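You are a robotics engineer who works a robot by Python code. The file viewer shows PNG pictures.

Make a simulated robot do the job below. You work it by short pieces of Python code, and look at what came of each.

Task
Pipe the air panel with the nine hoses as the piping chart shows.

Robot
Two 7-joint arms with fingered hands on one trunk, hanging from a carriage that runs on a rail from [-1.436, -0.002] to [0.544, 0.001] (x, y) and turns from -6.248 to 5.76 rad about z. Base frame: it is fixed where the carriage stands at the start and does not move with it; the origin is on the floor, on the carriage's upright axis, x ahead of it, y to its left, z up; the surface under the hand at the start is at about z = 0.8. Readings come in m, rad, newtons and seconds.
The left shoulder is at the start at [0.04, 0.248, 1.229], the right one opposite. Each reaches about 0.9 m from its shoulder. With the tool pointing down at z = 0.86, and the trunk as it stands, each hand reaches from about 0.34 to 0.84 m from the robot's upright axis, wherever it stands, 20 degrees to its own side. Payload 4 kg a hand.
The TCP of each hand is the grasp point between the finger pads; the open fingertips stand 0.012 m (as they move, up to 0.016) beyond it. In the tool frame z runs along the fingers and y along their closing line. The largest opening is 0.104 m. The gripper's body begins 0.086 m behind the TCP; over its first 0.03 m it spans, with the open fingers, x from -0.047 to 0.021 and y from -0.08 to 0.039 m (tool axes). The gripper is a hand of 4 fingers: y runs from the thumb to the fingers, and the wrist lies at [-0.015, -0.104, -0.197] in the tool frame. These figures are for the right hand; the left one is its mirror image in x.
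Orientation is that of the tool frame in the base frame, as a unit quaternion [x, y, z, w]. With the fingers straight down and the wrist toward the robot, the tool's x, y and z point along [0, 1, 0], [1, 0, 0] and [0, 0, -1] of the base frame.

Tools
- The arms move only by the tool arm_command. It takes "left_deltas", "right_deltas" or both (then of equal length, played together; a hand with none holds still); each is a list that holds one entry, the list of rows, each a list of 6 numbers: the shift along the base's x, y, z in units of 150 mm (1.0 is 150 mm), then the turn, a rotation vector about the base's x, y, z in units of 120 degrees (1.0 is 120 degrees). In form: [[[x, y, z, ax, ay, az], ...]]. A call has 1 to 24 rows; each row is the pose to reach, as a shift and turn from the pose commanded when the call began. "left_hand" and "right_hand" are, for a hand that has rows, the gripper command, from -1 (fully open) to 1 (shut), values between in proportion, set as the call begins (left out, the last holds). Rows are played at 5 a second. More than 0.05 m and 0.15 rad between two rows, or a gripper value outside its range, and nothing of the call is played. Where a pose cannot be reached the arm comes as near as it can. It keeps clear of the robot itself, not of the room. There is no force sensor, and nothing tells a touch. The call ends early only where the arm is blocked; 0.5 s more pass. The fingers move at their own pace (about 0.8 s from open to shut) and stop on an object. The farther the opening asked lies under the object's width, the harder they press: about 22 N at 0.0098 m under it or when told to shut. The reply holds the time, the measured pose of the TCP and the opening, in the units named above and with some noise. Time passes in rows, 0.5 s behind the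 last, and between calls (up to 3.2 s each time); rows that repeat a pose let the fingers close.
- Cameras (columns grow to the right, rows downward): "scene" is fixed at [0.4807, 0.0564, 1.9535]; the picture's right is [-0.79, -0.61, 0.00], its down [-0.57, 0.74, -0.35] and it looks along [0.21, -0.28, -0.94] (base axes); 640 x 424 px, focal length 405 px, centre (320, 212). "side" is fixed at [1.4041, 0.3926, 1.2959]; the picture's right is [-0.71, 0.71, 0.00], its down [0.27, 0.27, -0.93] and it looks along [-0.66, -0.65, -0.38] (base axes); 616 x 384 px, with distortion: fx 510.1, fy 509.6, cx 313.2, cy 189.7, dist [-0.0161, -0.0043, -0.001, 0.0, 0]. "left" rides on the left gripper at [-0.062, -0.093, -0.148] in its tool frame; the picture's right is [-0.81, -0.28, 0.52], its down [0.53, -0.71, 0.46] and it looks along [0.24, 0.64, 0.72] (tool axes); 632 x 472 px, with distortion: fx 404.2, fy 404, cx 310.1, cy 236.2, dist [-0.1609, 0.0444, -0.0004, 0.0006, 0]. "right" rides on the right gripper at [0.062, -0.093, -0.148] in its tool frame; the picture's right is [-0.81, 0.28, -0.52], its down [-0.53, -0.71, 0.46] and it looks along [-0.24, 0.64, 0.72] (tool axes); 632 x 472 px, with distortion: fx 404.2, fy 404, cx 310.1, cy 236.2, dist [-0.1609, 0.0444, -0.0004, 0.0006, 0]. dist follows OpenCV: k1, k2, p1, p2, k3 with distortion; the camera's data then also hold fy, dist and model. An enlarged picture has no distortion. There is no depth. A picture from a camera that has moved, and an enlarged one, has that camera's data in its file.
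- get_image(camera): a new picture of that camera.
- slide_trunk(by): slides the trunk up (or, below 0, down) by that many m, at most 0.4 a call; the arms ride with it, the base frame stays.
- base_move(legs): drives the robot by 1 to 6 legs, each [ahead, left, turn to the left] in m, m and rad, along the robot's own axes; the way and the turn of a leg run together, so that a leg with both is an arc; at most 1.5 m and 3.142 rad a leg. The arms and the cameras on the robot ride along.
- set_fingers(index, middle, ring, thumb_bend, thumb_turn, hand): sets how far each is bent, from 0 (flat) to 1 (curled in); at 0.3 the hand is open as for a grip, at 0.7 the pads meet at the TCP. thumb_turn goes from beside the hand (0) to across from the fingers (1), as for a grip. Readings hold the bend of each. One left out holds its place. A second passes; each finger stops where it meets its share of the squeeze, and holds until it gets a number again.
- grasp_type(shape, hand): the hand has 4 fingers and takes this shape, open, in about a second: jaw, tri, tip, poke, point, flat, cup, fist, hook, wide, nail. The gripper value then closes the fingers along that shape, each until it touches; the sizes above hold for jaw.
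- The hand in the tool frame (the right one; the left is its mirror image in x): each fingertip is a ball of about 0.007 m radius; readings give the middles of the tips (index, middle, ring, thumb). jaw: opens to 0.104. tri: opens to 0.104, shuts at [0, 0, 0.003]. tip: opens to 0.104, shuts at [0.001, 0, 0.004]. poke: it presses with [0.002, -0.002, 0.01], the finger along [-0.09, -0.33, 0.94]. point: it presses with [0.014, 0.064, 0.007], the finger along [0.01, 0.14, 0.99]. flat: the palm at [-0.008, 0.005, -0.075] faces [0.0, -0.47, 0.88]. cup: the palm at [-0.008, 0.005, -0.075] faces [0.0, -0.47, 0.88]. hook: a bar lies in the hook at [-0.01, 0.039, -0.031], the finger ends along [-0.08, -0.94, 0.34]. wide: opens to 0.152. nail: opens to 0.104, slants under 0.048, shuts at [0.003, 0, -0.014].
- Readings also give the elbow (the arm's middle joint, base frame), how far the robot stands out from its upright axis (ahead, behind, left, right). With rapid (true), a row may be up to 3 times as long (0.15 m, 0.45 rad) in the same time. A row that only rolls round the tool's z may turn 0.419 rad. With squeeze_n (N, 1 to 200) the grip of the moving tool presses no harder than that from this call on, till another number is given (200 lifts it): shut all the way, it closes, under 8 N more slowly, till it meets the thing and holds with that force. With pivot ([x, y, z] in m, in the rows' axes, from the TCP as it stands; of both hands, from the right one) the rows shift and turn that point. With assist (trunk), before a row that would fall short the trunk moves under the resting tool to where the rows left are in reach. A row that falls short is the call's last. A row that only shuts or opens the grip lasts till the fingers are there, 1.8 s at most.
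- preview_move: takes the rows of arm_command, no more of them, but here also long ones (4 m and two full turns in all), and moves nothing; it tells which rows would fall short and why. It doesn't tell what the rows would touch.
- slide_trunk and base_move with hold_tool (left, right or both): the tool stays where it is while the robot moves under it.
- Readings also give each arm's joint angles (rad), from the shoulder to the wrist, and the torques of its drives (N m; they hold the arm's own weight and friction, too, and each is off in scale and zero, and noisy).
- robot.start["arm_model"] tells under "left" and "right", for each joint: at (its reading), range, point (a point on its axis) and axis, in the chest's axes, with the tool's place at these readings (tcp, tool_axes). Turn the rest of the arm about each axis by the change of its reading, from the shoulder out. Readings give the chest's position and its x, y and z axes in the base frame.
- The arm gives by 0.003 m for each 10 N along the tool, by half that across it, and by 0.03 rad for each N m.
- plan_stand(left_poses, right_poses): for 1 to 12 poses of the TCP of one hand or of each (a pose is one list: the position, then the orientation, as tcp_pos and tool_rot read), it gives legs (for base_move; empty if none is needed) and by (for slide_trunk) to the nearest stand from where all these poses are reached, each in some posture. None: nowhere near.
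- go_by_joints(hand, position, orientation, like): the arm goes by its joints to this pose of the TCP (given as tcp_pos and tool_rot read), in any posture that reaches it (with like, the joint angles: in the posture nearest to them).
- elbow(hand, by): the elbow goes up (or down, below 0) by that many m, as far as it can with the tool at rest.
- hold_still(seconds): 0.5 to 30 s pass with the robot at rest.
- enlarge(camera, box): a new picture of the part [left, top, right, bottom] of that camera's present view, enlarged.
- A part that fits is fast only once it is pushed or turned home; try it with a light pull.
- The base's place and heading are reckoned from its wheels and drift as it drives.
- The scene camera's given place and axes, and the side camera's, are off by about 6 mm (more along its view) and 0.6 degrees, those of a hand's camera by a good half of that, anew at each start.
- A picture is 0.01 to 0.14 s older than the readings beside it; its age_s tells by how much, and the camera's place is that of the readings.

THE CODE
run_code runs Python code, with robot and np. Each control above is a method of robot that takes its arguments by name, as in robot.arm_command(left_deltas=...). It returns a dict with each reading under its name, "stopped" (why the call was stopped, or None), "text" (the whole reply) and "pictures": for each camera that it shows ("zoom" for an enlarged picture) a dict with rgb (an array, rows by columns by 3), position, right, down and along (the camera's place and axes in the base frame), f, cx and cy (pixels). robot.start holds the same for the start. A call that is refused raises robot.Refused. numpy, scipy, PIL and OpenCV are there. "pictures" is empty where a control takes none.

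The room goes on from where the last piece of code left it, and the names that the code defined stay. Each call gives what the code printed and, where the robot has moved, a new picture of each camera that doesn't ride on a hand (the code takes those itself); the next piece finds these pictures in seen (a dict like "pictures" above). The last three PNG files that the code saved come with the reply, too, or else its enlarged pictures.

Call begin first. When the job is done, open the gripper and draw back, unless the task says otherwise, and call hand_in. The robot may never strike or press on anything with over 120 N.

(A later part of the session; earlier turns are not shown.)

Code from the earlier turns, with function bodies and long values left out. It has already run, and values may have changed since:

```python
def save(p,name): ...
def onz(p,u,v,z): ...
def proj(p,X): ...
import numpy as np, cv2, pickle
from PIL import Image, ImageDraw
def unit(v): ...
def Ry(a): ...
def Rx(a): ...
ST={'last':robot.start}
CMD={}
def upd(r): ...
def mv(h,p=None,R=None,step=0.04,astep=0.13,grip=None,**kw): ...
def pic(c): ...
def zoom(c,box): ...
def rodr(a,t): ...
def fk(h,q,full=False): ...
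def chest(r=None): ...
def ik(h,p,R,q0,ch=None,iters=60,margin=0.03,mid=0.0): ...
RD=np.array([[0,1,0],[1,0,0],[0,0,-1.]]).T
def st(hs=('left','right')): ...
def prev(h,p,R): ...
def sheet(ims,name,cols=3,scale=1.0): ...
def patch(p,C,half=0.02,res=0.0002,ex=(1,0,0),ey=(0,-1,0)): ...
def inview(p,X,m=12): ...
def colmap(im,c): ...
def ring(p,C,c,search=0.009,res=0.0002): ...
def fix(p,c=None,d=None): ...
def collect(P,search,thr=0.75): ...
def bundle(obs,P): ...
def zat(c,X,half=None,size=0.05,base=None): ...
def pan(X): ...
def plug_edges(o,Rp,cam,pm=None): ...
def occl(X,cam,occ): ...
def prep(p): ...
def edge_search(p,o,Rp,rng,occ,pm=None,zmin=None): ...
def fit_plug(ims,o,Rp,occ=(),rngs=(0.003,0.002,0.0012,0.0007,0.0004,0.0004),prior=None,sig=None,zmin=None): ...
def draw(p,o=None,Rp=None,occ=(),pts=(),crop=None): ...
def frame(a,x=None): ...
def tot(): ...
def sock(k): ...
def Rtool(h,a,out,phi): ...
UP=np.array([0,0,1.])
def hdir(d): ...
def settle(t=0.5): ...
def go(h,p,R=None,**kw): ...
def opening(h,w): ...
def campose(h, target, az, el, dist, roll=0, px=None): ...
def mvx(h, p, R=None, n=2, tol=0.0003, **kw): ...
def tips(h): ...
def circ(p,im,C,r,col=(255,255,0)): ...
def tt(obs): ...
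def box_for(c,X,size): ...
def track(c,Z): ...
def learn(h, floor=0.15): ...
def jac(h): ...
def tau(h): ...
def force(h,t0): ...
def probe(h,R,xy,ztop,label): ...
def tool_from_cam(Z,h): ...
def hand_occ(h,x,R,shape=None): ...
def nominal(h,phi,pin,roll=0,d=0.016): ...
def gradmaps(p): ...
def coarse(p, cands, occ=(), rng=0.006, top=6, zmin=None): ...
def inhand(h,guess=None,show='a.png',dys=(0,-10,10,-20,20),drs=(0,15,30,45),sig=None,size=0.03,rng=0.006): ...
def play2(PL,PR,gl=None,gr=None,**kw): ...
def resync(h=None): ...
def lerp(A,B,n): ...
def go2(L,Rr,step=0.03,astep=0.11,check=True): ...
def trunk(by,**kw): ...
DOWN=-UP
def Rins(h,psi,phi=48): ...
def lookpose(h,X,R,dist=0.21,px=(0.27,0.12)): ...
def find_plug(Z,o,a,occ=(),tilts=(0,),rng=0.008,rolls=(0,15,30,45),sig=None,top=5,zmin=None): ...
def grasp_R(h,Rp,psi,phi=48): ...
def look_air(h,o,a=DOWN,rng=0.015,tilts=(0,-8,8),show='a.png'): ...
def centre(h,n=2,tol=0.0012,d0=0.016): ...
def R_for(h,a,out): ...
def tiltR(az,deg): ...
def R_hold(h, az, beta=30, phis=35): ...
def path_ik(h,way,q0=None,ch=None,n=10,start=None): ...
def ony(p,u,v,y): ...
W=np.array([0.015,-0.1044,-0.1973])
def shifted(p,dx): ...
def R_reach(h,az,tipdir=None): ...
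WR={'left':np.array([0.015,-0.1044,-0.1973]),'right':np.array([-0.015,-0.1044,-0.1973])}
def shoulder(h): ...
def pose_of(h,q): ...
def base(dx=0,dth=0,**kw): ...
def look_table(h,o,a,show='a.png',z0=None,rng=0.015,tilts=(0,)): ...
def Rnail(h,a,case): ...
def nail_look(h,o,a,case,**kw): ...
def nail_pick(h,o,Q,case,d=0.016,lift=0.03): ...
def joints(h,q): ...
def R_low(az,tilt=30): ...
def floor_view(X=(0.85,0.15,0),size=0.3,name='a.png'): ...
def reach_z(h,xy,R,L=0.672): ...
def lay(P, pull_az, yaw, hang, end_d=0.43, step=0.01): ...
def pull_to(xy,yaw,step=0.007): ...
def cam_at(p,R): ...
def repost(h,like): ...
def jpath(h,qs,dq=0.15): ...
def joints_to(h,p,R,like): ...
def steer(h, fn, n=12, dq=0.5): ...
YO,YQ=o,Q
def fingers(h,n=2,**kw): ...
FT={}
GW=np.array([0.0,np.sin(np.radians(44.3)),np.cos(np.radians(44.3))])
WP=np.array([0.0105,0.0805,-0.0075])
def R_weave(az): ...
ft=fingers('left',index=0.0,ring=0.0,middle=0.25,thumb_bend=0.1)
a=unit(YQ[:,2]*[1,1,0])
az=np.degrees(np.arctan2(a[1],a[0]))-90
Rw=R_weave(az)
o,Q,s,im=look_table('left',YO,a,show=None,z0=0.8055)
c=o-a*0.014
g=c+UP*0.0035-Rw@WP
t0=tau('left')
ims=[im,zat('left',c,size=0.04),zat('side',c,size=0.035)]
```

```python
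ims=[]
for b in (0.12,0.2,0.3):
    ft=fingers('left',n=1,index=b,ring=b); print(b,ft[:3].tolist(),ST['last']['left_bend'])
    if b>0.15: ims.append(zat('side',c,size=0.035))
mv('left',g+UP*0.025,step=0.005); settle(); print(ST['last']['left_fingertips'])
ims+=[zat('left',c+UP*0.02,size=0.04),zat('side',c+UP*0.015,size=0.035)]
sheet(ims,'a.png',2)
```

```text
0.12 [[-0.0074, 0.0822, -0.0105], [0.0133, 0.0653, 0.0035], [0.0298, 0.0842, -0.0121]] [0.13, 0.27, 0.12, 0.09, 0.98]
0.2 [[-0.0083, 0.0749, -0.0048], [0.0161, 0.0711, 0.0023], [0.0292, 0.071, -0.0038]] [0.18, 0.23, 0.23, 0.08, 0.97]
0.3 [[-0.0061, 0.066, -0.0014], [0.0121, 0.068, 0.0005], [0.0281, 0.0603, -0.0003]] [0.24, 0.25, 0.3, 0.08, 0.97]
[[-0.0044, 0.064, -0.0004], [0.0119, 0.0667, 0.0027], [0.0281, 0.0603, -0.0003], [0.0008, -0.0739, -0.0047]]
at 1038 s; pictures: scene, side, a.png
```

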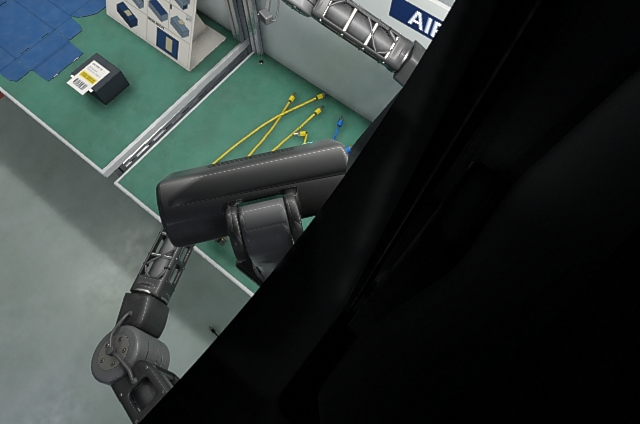

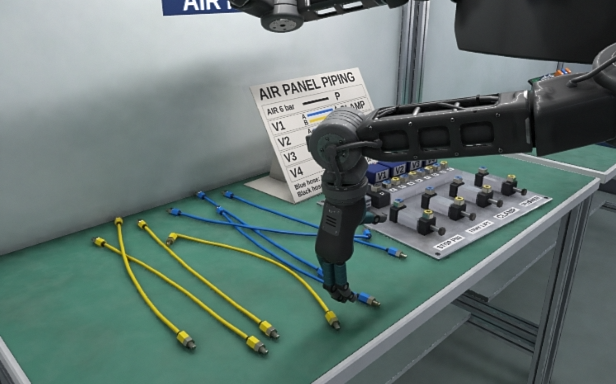

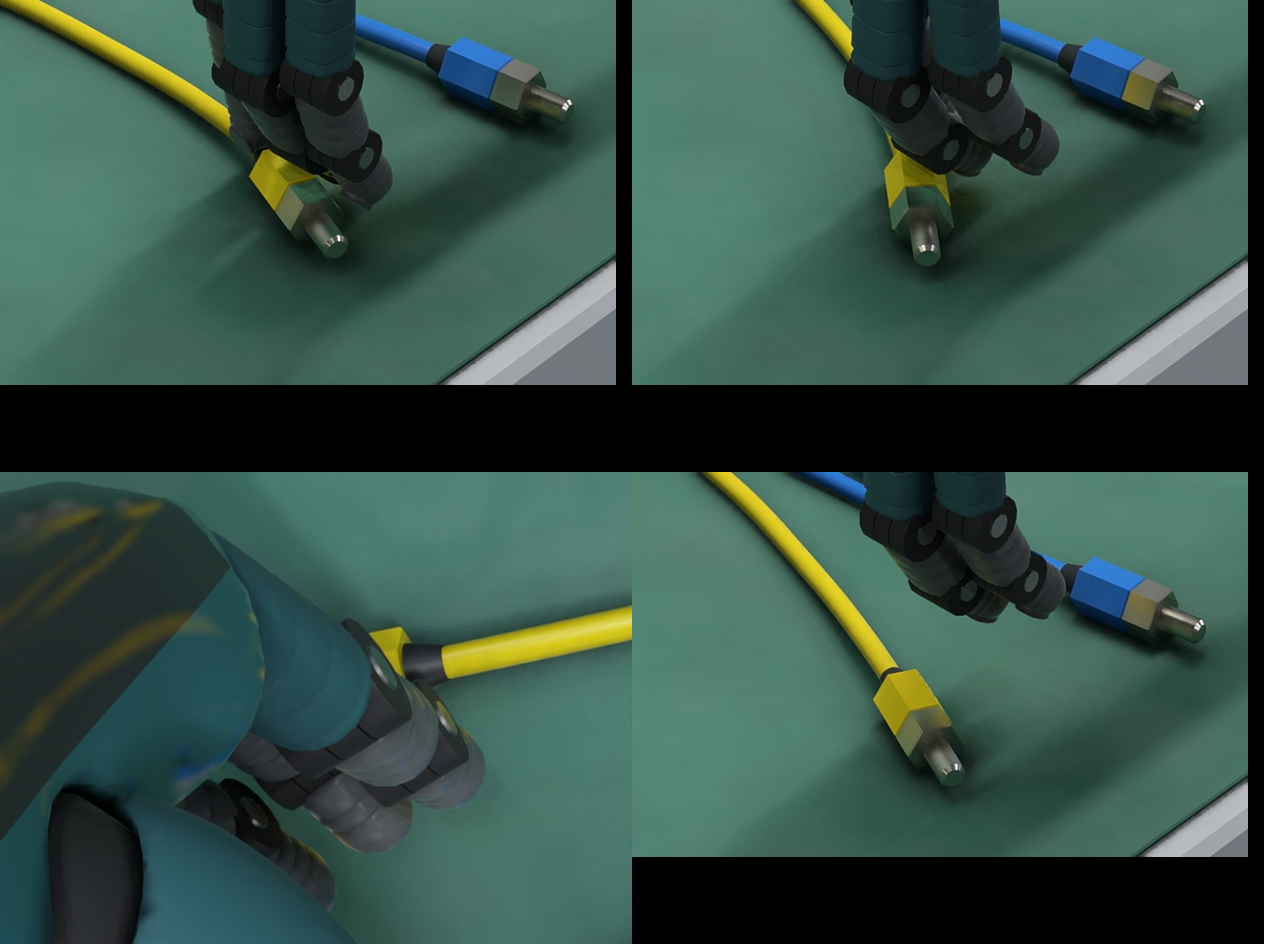

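```python
mv('left',CMD['left'][0]+UP*0.04)
ft=fingers('left',index=1.0,ring=1.0,middle=0.0,thumb_bend=0.1,n=3); print(ft)
ZT2=0.799
def R_mid(az,tilt):
    # hand hanging from the wrist; tilt = angle of the down direction from tool z towards tool y
    return R_reach('left',az,[-0.005/0.27,np.sin(np.radians(tilt)),np.cos(np.radians(tilt))])
Rm=R_mid(0,45); wr=np.array([0.91,-0.10,ZT2+0.275+0.05])
go('left',wr-Rm@W,Rm); learn('left'); settle(); st(['left'])
Lf=fix(pic('left')); save(Lf,'a.png'); save(zat('side',[0.9,-0.14,0.82],size=0.1),'b.png')
```

```text
[[-0.0039 -0.0172 -0.0204]
 [ 0.0103  0.1059 -0.0196]
 [ 0.0228 -0.0214 -0.0456]
 [ 0.0007 -0.0747 -0.0048]]
left [0.8421, -0.1098, 0.9096] q [1.147, -0.042, -1.557, 1.073, 1.295, -1.475, 1.121] elb [0.7415, 0.2029, 1.1929] open 0.0515
base [0.4049, 0.0008, -0.01] chest [0.406, 0.0006, 1.3263] out [0.755, 0.094, 0.307, 0.604] t 1043.8
at 1044 s; pictures: scene, side, a.png, b.png
```

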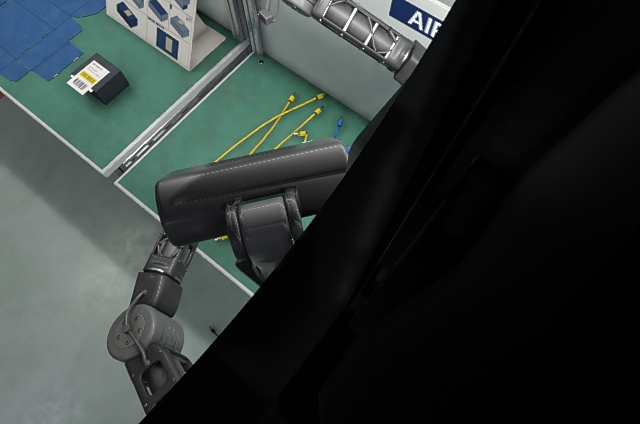

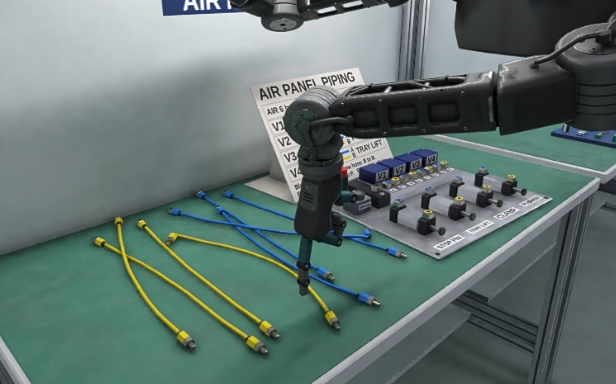

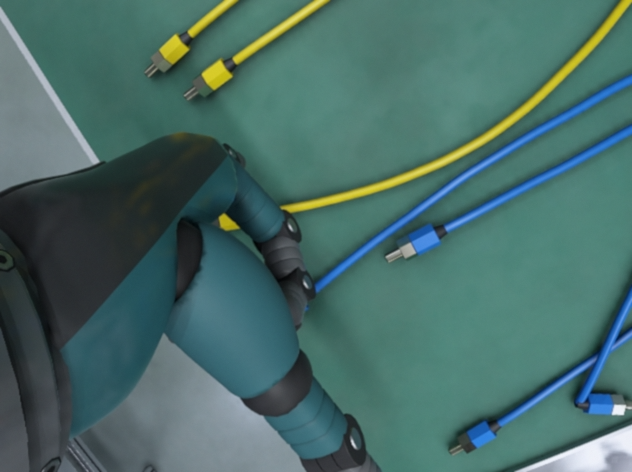

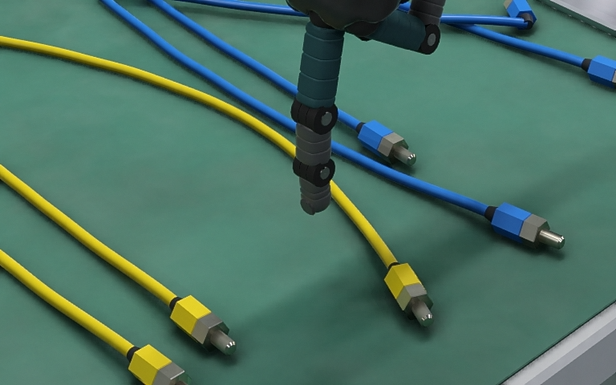

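```python
import inspect
r=robot.hold_still(seconds=0.5)
print(r['text'])
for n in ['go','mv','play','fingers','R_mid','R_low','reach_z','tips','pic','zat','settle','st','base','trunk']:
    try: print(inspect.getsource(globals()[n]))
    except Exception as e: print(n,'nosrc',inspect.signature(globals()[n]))
```

```text
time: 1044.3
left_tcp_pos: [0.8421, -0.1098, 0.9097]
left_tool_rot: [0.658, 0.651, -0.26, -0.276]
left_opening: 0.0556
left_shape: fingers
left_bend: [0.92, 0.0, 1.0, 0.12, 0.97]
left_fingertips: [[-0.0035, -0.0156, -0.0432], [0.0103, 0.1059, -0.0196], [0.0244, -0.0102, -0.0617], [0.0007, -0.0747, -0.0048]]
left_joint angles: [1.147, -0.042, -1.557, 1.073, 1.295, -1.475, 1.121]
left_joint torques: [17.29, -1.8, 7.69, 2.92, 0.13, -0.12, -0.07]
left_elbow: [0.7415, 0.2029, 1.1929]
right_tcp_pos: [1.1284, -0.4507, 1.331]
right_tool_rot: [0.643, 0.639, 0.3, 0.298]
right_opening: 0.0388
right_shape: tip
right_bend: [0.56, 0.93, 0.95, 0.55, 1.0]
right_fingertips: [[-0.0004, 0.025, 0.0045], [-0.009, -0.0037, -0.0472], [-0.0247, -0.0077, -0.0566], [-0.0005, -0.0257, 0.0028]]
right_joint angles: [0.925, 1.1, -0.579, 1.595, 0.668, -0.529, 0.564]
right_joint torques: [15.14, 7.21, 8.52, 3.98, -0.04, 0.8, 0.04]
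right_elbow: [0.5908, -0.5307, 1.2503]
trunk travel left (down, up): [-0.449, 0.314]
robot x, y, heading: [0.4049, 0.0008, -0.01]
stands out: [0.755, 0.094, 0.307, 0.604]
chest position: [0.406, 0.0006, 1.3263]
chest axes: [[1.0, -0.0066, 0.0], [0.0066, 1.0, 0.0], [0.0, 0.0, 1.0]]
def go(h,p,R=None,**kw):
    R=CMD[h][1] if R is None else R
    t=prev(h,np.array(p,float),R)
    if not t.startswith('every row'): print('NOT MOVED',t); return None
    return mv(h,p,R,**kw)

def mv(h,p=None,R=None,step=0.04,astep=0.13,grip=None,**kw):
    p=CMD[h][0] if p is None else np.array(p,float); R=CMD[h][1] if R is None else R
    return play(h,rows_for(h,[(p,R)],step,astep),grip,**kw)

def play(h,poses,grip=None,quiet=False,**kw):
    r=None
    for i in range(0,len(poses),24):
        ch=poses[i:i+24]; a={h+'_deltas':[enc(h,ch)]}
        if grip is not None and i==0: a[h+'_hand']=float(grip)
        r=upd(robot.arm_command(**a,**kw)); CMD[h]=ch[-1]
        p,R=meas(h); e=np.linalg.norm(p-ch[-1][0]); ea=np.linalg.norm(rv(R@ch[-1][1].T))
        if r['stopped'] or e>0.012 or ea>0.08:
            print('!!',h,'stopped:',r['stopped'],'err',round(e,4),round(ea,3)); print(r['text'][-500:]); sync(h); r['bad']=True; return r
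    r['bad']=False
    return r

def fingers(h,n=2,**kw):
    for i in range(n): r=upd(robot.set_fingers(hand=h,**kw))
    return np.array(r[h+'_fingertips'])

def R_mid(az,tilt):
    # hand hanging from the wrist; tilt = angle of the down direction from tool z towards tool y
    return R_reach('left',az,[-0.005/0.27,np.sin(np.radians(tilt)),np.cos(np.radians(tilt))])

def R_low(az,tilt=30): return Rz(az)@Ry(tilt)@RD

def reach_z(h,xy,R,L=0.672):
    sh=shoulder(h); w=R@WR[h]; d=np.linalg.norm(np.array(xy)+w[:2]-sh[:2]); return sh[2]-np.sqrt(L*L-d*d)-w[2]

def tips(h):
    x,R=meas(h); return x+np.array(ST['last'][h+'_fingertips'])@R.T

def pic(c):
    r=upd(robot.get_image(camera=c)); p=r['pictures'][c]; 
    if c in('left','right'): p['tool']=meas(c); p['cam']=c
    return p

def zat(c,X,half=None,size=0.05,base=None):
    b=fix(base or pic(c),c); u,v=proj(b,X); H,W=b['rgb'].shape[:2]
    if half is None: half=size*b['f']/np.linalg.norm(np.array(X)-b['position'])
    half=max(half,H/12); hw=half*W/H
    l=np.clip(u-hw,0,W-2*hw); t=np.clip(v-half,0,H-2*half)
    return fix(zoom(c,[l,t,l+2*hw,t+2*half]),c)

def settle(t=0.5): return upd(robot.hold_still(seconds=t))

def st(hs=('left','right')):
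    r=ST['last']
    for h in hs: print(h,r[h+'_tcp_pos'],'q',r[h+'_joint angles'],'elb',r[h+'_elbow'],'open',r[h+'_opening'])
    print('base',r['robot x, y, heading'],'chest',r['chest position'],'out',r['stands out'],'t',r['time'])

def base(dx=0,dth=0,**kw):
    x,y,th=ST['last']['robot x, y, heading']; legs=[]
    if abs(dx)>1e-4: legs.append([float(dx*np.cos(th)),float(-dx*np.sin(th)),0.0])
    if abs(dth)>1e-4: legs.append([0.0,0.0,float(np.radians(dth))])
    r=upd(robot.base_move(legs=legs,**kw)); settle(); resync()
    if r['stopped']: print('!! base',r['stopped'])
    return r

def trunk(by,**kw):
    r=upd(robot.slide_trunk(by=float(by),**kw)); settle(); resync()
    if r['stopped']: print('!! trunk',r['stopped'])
at 1044 s; pictures: scene, side
```

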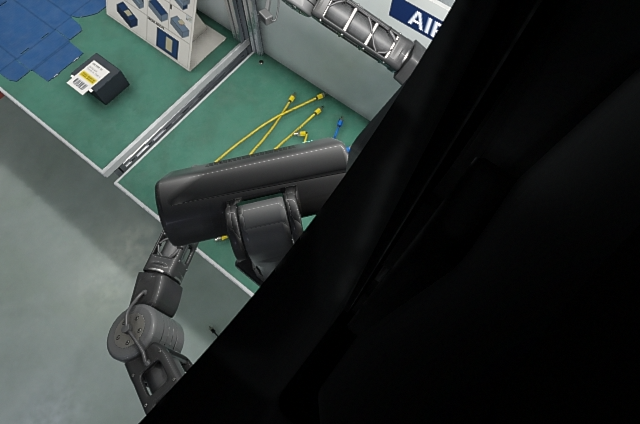

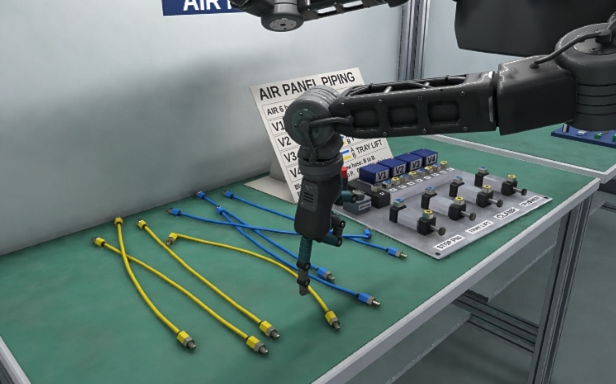

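```python
print(shoulder('left'), ST['last']['chest position'], tips('left'))
print(WP)
a=pic('left'); b=zat('side',[0.9,-0.11,0.82],size=0.12)
save(a,'a.png'); save(b,'b.png')
```

```text
[0.4476 0.2486 1.3263] [0.406, 0.0006, 1.3263] [[ 0.8569 -0.1154  0.9488]
 [ 0.9314 -0.1002  0.8493]
 [ 0.8751 -0.0864  0.9616]
 [ 0.7923 -0.1091  0.9655]]
[ 0.0105  0.0805 -0.0075]
at 1044 s; pictures: a.png, b.png
```

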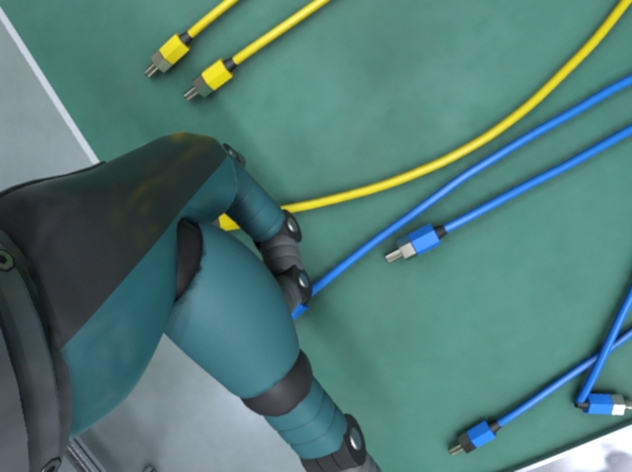

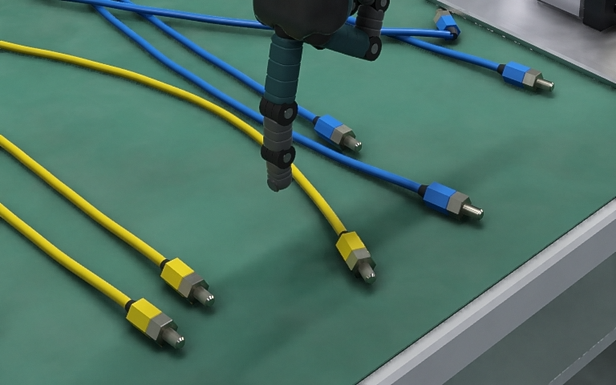

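```python
a=fix(a)
for uv in [(290,209),(330,200),(380,185),(430,167),(480,141),(540,95)]: print(uv,np.round(onz(a,*uv,0.802),4))
print('side',[np.round(onz(b,*uv,0.802),4) for uv in [(335,225),(315,195),(298,170),(255,118)]])
t=tips('left')[1]; print(t)
```

```text
(290, 209) [ 0.8888 -0.1017  0.802 ]
(330, 200) [ 0.8777 -0.129   0.802 ]
(380, 185) [ 0.8666 -0.163   0.802 ]
(430, 167) [ 0.8577 -0.1969  0.802 ]
(480, 141) [ 0.8534 -0.233   0.802 ]
(540, 95) [ 0.8562 -0.281   0.802 ]
side [array([ 0.8947, -0.0918,  0.802 ]), array([ 0.8804, -0.123 ,  0.802 ]), array([ 0.8679, -0.1508,  0.802 ]), array([ 0.8431, -0.2185,  0.802 ])]
[ 0.9314 -0.1002  0.8493]
at 1044 s; pictures: none, as the robot has not moved
```

```python
x,R=CMD['left']; t=tips('left')[1]
tgt=np.array([0.901,-0.108,0.799+0.007])
p=x+(tgt-t)
go('left',p+UP*0.012,step=0.015); settle(); t0=tau('left')
go('left',p+UP*0.001,step=0.004); settle(); print(force('left',t0), tips('left')[1])
sb=pic('side'); ims=[zat('side',[0.87,-0.11,0.825],size=0.06,base=sb)]
for m in (0.15,0.3,0.45):
    fingers('left',1,middle=m); print(m,np.round(tips('left')[1],4),force('left',t0)); ims.append(zat('side',[0.87,-0.11,0.825],size=0.06,base=sb))
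sheet(ims,'a.png',2)
```

```text
[ 0.062  -1.35   -0.4444] [ 0.9029 -0.1073  0.8066]
0.15 [ 0.8726 -0.1048  0.8074] [ 0.2622 -0.0806  0.2779]
0.3 [ 0.876  -0.1074  0.8079] [-0.6275  0.1782  1.9653]
0.45 [ 0.8462 -0.1056  0.8227] [-0.5876 -0.3089  0.1027]
at 1051 s; pictures: scene, side, a.png
```

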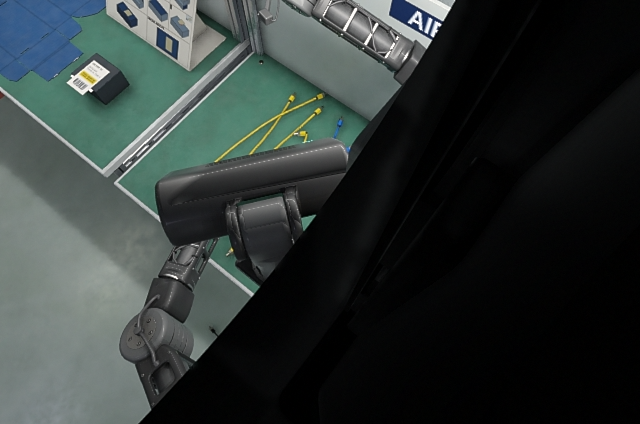

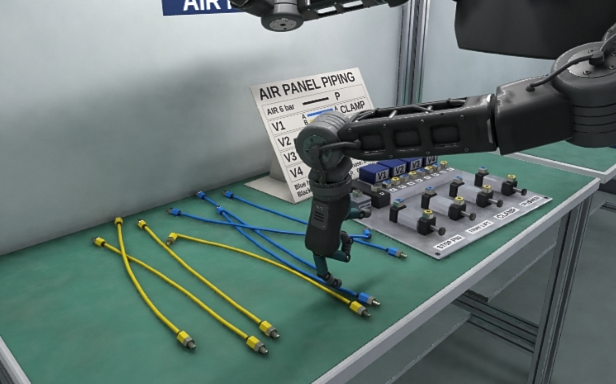

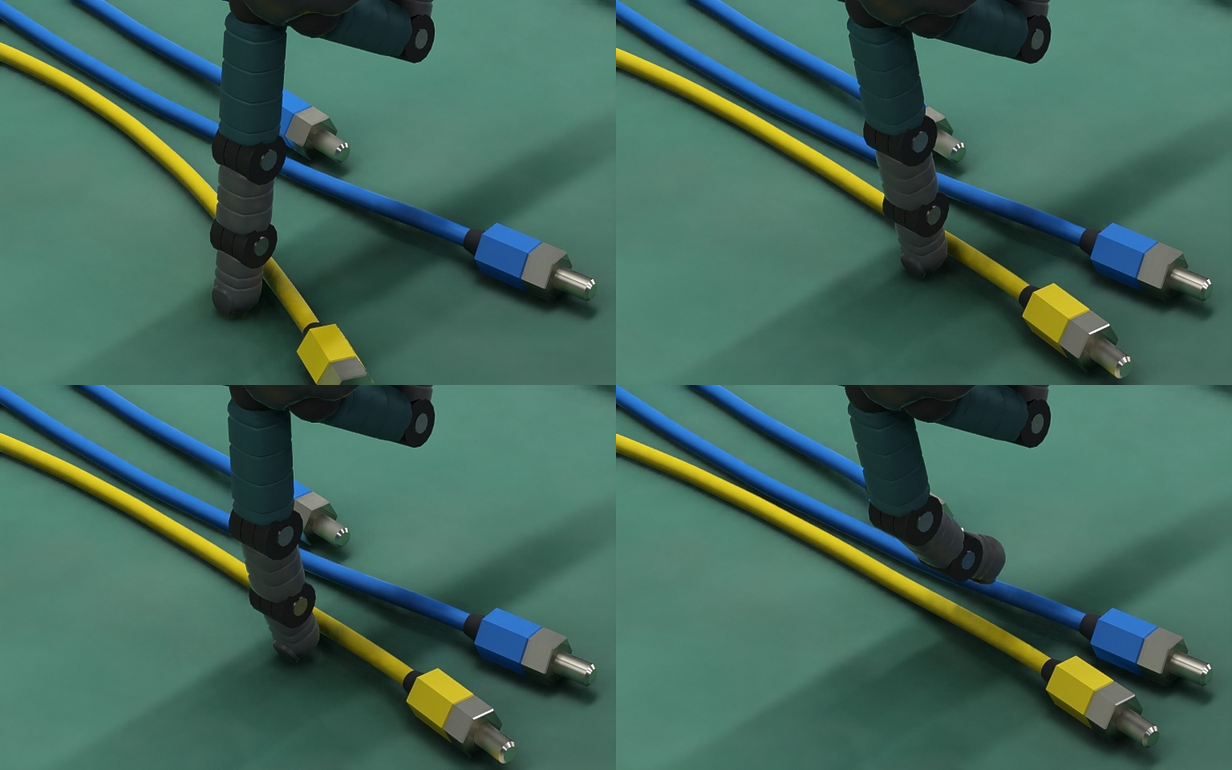

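```python
x,R=CMD['left']; go('left',x+UP*0.06,step=0.02); settle()
Wl=WR['left']; print(Wl)
FK={}
for bnd in (0,0.04,0.08,0.12,0.16,0.2,0.25,0.3):
    t=fingers('left',2,index=bnd,middle=bnd,ring=bnd,thumb_bend=0.1); FK[bnd]=t
    print(bnd,ST['last']['left_bend'],t[:3].tolist(),np.round(np.linalg.norm(t[:3]-Wl,axis=1),4))
```

```text
[ 0.015  -0.1044 -0.1973]
0 [0.72, 0.0, 0.71, 0.12, 0.97] [[-0.0063, 0.0186, -0.0149], [0.0109, 0.1057, -0.0202], [0.0265, 0.0159, -0.0144]] [0.221  0.2748 0.2192]
0.04 [0.19, 0.04, 0.15, 0.12, 0.98] [[-0.0098, 0.0767, -0.0114], [0.0111, 0.1015, -0.0136], [0.0309, 0.0804, -0.012]] [0.2607 0.276  0.2622]
0.08 [0.08, 0.08, 0.08, 0.13, 0.98] [[-0.0089, 0.0881, -0.015], [0.0111, 0.0948, -0.0097], [0.0307, 0.0892, -0.0153]] [0.2662 0.2737 0.2662]
0.12 [0.12, 0.12, 0.12, 0.13, 0.98] [[-0.0095, 0.0829, -0.0114], [0.011, 0.0888, -0.0052], [0.0296, 0.0837, -0.0107]] [0.265  0.2725 0.2654]
0.16 [0.16, 0.16, 0.16, 0.09, 0.99] [[-0.0084, 0.0777, -0.0072], [0.011, 0.0834, -0.0029], [0.0305, 0.079, -0.0078]] [0.2643 0.2703 0.2642]
0.2 [0.2, 0.2, 0.2, 0.07, 0.98] [[-0.0081, 0.0735, -0.004], [0.0117, 0.0771, 0.0015], [0.0291, 0.0742, -0.005]] [0.2637 0.2692 0.2628]
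0.25 [0.25, 0.25, 0.25, 0.07, 0.97] [[-0.0075, 0.0661, 0.0009], [0.0112, 0.0675, 0.003], [0.028, 0.0669, -0.0024]] [0.2624 0.264  0.2598]
0.3 [0.3, 0.3, 0.3, 0.06, 0.97] [[-0.0057, 0.0587, 0.0033], [0.011, 0.0588, 0.004], [0.0268, 0.0598, -0.0001]] [0.2594 0.2592 0.2569]
at 1069 s; pictures: scene, side
```

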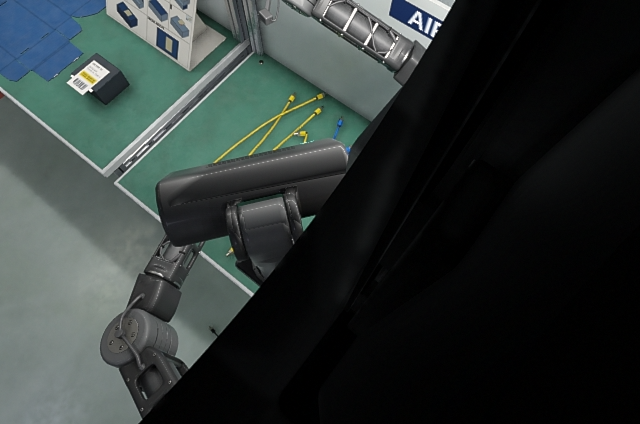

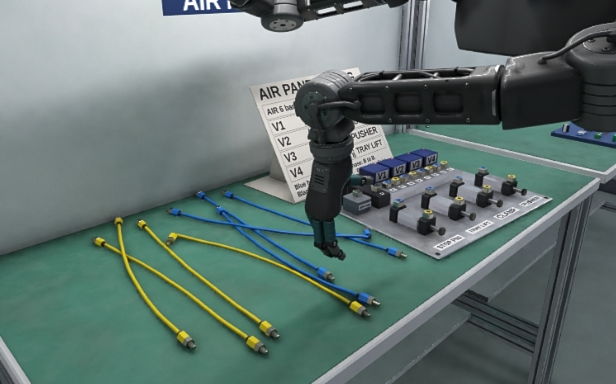

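```python
mv('left',squeeze_n=200)
t=fingers('left',3,index=0.0,middle=0.22,ring=0.8,thumb_bend=0.1); print(t,ST['last']['left_bend'])
SI=np.array([-0.0094,0.0935,-0.0195]); SM=np.array([0.0112,0.0812,-0.0012]); SC=(SI+SM)/2
GS=unit(SI+(SI-SM)*0.1-Wl)
print('dist',np.linalg.norm(SI-SM),'heights',0.275-(SI-Wl)@GS,0.275-(SM-Wl)@GS,0.275-(t[:2]-Wl)@GS)
def R_sc(nh):
    # nh: heading of the pinch line, from the index tip to the middle tip
    n=SM-SI; n=unit(n-GS*(n@GS)); w=hdir(nh)
    return np.c_[DOWN,w,np.cross(DOWN,w)]@np.c_[GS,n,np.cross(GS,n)].T
b=zat('side',[0.87,-0.06,0.81],size=0.06); save(b,'b.png')
for nh in (130,150,170): R=R_sc(nh); print(nh,np.round(R[:,1],2),np.round(R[:,0],2))
```

```text
[[-0.0124  0.0949 -0.0226]
 [ 0.0113  0.0736  0.0022]
 [ 0.0251 -0.011  -0.02  ]
 [ 0.0001 -0.0742 -0.0051]] [0.01, 0.22, 0.8, 0.12, 0.97]
dist 0.030175155343427813 heights 0.007860501322180802 0.00701469776454855 [0.0086 0.0105]
130 [ 0.67 -0.   -0.75] [0.11 0.99 0.1 ]
150 [ 0.63  0.23 -0.75] [-0.23  0.97  0.1 ]
170 [ 0.51  0.43 -0.75] [-0.55  0.83  0.1 ]
at 1073 s; pictures: scene, side, b.png
```

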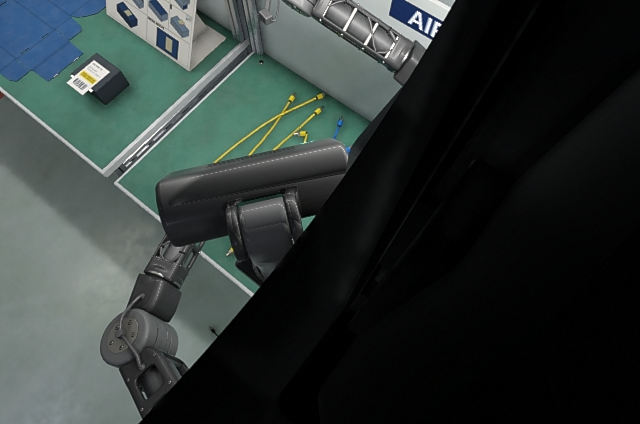

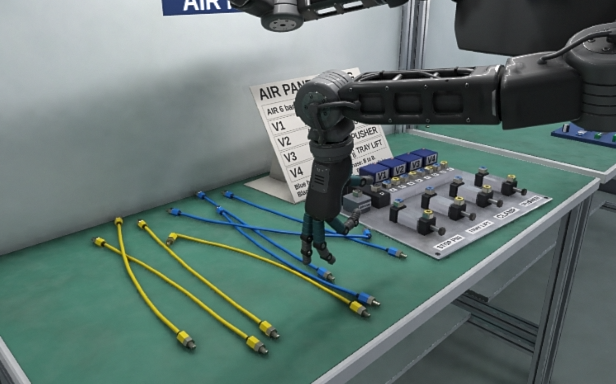

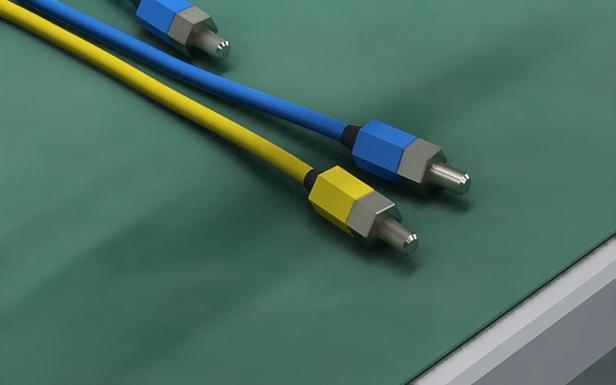

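```python
r0=onz(b,312,180,0.805); r1=onz(b,410,243,0.805); print(r0,r1,np.degrees(np.arctan2(*(r1-r0)[1::-1])))
print(onz(b,352,137,0.805),onz(b,462,182,0.805))
ax=unit(r1-r0); c=r1-ax*0.025; hd=np.degrees(np.arctan2(ax[1],ax[0]))
R=R_sc(hd+90); go('left',c+UP*0.04-R@SC,R,step=0.02); settle(); st(['left'])
a=fix(pic('left')); save(a,'a.png'); z=zat('left',c+UP*0.015,size=0.05); save(z,'b.png')
print(proj(z,c),proj(z,tips('left')[:2]))
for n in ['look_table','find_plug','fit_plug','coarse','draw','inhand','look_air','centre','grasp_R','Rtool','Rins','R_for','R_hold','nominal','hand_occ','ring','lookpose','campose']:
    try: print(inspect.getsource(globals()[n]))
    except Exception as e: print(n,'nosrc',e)
```

```text
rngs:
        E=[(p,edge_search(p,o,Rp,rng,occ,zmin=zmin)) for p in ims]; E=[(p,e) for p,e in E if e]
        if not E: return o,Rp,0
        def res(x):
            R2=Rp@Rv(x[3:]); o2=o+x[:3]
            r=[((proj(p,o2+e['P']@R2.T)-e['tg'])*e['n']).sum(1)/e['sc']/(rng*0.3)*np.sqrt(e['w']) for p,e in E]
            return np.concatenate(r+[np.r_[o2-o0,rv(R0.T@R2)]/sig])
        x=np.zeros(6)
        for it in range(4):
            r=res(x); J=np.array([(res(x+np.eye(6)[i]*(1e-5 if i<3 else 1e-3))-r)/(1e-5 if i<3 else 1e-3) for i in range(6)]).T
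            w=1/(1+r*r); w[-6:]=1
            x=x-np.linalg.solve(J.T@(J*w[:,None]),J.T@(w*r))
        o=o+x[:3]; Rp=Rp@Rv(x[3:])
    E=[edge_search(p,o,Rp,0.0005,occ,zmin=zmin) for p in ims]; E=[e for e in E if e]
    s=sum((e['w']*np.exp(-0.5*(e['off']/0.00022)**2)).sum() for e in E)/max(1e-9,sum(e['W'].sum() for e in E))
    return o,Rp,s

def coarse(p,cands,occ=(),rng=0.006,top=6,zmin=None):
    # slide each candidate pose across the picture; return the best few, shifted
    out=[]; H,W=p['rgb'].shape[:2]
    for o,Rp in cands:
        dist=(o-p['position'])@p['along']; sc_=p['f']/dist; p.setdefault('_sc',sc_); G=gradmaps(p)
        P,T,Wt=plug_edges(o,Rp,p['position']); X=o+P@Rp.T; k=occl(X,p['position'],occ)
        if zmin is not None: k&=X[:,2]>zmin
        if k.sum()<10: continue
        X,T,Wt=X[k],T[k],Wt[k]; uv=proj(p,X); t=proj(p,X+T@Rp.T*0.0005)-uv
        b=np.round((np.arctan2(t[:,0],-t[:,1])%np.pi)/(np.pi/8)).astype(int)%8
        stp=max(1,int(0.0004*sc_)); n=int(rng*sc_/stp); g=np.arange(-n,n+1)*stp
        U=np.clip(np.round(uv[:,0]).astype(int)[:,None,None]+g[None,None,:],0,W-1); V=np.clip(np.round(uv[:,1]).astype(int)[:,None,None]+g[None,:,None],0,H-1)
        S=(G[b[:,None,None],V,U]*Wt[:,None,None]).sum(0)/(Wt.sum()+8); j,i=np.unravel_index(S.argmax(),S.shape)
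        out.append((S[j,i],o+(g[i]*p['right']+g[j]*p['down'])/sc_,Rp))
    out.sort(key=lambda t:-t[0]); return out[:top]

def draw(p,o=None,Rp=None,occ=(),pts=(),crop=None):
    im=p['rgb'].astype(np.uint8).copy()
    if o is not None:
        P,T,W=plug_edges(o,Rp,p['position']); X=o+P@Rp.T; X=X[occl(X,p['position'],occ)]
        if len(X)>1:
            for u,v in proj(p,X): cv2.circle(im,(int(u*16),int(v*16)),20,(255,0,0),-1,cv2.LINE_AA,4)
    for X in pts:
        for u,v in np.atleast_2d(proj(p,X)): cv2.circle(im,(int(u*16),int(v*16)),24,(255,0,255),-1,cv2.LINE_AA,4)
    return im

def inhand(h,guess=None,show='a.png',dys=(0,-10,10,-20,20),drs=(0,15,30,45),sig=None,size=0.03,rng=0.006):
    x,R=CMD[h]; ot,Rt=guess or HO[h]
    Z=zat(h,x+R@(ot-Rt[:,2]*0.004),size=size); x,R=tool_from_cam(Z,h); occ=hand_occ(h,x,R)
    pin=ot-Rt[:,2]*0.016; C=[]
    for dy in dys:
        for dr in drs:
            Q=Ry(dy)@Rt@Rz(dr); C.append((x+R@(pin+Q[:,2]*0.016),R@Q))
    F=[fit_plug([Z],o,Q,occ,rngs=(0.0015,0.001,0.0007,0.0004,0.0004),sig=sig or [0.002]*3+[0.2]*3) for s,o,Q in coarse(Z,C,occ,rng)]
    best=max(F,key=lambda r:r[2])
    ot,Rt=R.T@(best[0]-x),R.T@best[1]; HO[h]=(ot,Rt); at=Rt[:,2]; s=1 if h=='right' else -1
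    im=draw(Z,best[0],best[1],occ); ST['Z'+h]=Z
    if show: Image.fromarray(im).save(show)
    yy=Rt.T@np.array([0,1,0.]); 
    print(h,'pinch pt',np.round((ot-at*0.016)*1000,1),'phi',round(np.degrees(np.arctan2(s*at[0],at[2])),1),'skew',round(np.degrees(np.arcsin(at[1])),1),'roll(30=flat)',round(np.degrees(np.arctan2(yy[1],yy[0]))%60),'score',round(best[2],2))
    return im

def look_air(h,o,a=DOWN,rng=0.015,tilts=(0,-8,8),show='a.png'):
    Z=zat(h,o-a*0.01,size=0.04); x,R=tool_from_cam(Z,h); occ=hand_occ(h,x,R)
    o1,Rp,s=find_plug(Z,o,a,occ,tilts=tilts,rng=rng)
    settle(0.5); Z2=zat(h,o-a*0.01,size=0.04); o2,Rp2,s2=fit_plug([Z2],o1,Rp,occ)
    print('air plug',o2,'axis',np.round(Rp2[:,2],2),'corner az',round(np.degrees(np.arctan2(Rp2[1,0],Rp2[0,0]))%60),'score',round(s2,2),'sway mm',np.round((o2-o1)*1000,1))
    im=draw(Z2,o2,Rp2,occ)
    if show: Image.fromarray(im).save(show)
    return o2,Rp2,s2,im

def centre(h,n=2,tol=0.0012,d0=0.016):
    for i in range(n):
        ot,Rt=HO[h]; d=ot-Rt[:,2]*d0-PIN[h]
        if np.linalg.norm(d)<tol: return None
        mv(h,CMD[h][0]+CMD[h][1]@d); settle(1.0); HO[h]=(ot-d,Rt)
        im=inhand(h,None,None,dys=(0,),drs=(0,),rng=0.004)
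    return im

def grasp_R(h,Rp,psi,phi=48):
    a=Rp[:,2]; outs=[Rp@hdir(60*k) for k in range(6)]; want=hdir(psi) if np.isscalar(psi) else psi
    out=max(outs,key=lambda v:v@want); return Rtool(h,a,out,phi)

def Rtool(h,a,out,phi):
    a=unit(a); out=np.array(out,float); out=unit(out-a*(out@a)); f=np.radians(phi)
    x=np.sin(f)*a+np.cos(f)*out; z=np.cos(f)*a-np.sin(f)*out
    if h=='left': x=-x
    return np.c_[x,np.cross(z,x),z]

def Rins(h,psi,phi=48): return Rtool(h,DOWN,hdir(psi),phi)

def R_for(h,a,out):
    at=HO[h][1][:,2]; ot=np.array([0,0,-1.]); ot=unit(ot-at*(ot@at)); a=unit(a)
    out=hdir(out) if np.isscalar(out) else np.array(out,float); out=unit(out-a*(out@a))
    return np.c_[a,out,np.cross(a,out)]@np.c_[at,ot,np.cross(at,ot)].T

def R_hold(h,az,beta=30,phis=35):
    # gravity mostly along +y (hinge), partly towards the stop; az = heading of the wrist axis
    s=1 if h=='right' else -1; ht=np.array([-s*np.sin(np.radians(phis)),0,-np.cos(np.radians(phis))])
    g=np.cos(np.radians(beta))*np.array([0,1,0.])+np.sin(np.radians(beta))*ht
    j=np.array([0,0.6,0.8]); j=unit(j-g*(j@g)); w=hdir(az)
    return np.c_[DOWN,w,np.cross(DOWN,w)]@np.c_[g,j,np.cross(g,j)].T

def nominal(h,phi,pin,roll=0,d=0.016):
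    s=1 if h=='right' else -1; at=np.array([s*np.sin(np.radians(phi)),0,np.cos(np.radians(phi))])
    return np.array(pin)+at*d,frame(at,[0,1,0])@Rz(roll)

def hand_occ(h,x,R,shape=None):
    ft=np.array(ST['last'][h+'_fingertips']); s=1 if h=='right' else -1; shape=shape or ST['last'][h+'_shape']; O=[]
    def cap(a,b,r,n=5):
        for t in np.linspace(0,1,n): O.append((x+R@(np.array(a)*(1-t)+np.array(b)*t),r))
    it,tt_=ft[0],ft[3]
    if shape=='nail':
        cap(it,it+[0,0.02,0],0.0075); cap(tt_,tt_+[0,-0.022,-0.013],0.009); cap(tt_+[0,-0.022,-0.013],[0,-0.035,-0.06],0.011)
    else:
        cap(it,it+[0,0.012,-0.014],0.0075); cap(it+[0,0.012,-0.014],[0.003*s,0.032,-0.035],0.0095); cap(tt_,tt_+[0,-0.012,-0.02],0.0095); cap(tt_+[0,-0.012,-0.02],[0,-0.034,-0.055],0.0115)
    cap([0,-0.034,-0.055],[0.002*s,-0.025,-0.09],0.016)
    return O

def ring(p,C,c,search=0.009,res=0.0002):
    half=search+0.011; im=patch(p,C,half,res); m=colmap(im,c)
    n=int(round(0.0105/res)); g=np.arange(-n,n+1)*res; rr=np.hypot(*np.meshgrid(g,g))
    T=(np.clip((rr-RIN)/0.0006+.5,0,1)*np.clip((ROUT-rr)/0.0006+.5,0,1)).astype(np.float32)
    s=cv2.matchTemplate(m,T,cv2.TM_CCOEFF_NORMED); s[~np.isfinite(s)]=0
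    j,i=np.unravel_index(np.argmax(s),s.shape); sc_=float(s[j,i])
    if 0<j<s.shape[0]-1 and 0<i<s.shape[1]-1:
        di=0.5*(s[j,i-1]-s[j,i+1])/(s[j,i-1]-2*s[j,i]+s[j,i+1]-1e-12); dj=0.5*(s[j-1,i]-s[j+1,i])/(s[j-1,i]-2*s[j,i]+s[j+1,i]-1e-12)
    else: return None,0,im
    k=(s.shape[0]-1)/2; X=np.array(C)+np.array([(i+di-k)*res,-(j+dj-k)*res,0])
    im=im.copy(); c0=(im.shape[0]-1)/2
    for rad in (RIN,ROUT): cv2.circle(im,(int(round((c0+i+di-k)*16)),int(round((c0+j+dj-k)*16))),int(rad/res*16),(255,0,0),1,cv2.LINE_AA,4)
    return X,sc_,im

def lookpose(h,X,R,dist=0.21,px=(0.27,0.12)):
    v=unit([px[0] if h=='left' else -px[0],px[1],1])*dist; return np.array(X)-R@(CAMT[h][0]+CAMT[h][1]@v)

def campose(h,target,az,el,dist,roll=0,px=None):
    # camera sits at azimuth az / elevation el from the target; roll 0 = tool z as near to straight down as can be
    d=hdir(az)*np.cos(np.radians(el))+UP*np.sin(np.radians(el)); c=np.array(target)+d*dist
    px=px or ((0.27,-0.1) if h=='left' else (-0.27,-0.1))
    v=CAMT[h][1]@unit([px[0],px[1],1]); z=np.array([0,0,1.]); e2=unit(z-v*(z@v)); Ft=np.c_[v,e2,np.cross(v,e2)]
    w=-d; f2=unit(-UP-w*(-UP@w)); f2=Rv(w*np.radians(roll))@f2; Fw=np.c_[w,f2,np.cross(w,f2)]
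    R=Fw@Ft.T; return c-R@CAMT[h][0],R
at 1075 s; pictures: scene, side, a.png, b.png
```

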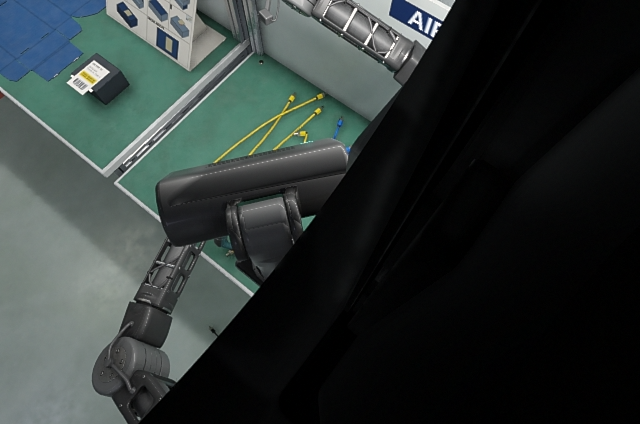

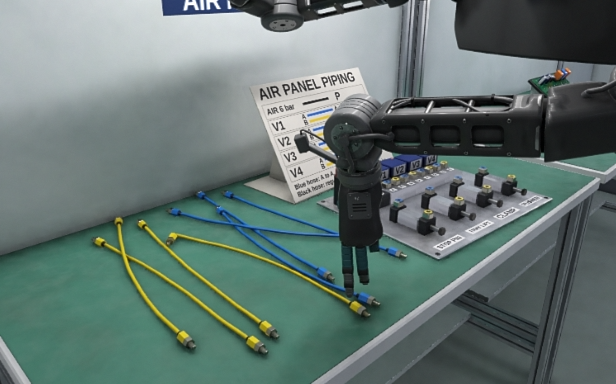

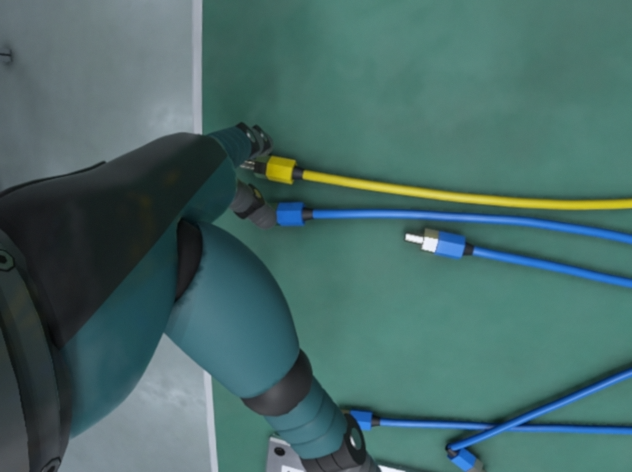

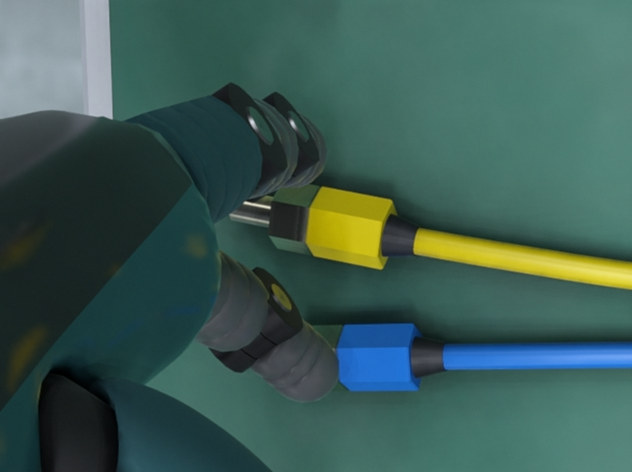

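```python
c=onz(z,332,226,0.805); cb=onz(z,358,357,0.805); print(c,cb,tips('left')[:2])
x,R=CMD['left']; T=tips('left'); gapc=(c+cb)/2
d=gapc-T[1]; d[2]=0
go('left',x+d,step=0.01); x=CMD['left'][0]; settle()
zc=(x+R@SC)[2]; go('left',x+DOWN*(zc-0.809),step=0.008); x=CMD['left'][0]
go('left',x+np.array([0.022,0,0]),step=0.004); settle()
z=zat('left',CMD['left'][0]+R@SC,size=0.04); save(z,'b.png'); print(tips('left')[:2])
```

```text
[ 0.8612 -0.0485  0.805 ] [ 0.8311 -0.0555  0.805 ] [[ 0.8821 -0.0499  0.8469]
 [ 0.8397 -0.0534  0.8476]]
[[ 0.9087 -0.0475  0.8108]
 [ 0.866  -0.0515  0.8121]]
at 1079 s; pictures: scene, side, b.png
```

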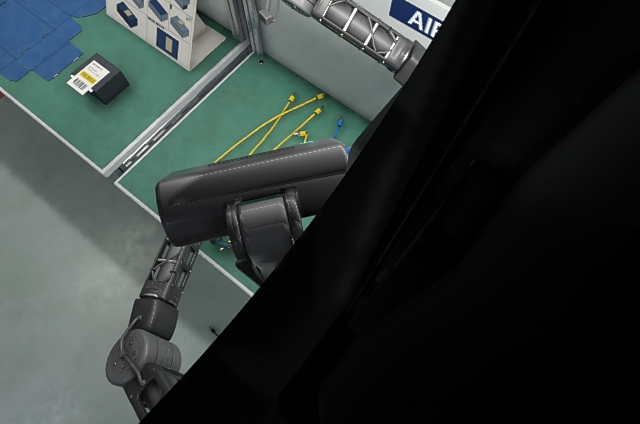

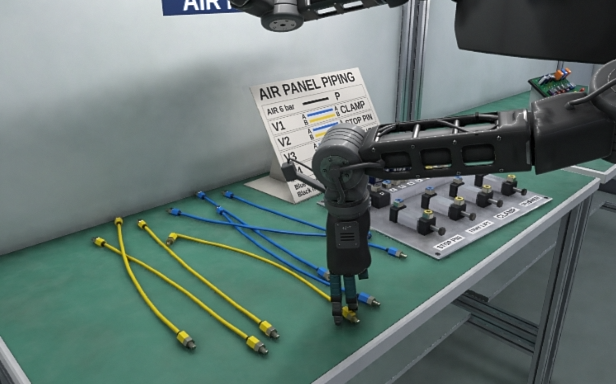

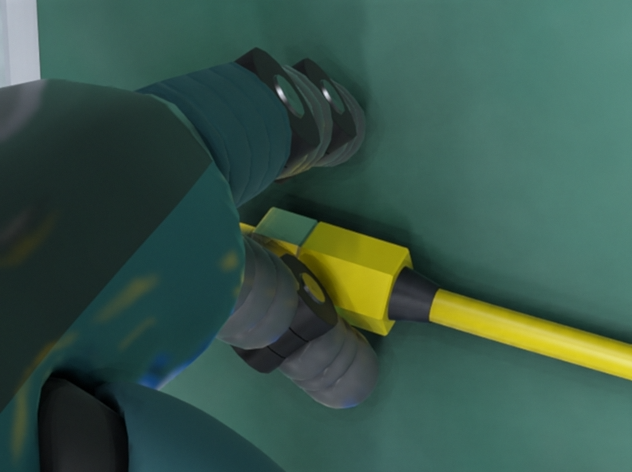

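```python
r0=onz(z,400,292,0.805); r1=onz(z,620,358,0.803); ax=unit((r0-r1)*[1,1,0]); hd=np.degrees(np.arctan2(ax[1],ax[0])); c=r0+ax*0.012; print(c,hd)
R=R_sc(hd+90-3); p=c-R@SC; p[2]=0.7985+0.275-(R@Wl)[2]
go('left',p,R,step=0.004); settle(); print(tips('left')[:2])
sb=pic('side')
ims=[zat('left',c,size=0.04)]
fingers('left',1,index=0.03,middle=0.19); ims.append(zat('left',c,size=0.04))
t=fingers('left',1,index=0.075,middle=0.15); print(t[:2],np.linalg.norm(t[0]-t[1]),ST['last']['left_bend'],tips('left')[:2]); ims.append(zat('left',c,size=0.04))
go('left',p+UP*0.03,step=0.008); settle(); ims.append(zat('left',c+UP*0.03,size=0.04)); t=np.array(ST['last']['left_fingertips']); print(np.linalg.norm(t[0]-t[1]),ST['last']['left_bend'])
sheet(ims,'a.png',2); save(zat('side',c+UP*0.02,size=0.05,base=sb),'b.png')
```

```text
[ 0.8826 -0.0507  0.805 ] 77.931866344025
[[ 0.9051 -0.0527  0.8073]
 [ 0.8627 -0.0489  0.8079]]
[[-0.0095  0.0906 -0.0193]
 [ 0.0098  0.0792  0.0002]] 0.029710267585466136 [0.04, 0.18, 0.8, 0.12, 0.97] [[ 0.8955 -0.0555  0.8108]
 [ 0.8666 -0.0489  0.8082]]
0.028058688493940696 [0.04, 0.15, 0.8, 0.12, 0.97]
at 1086 s; pictures: scene, side, a.png, b.png
```

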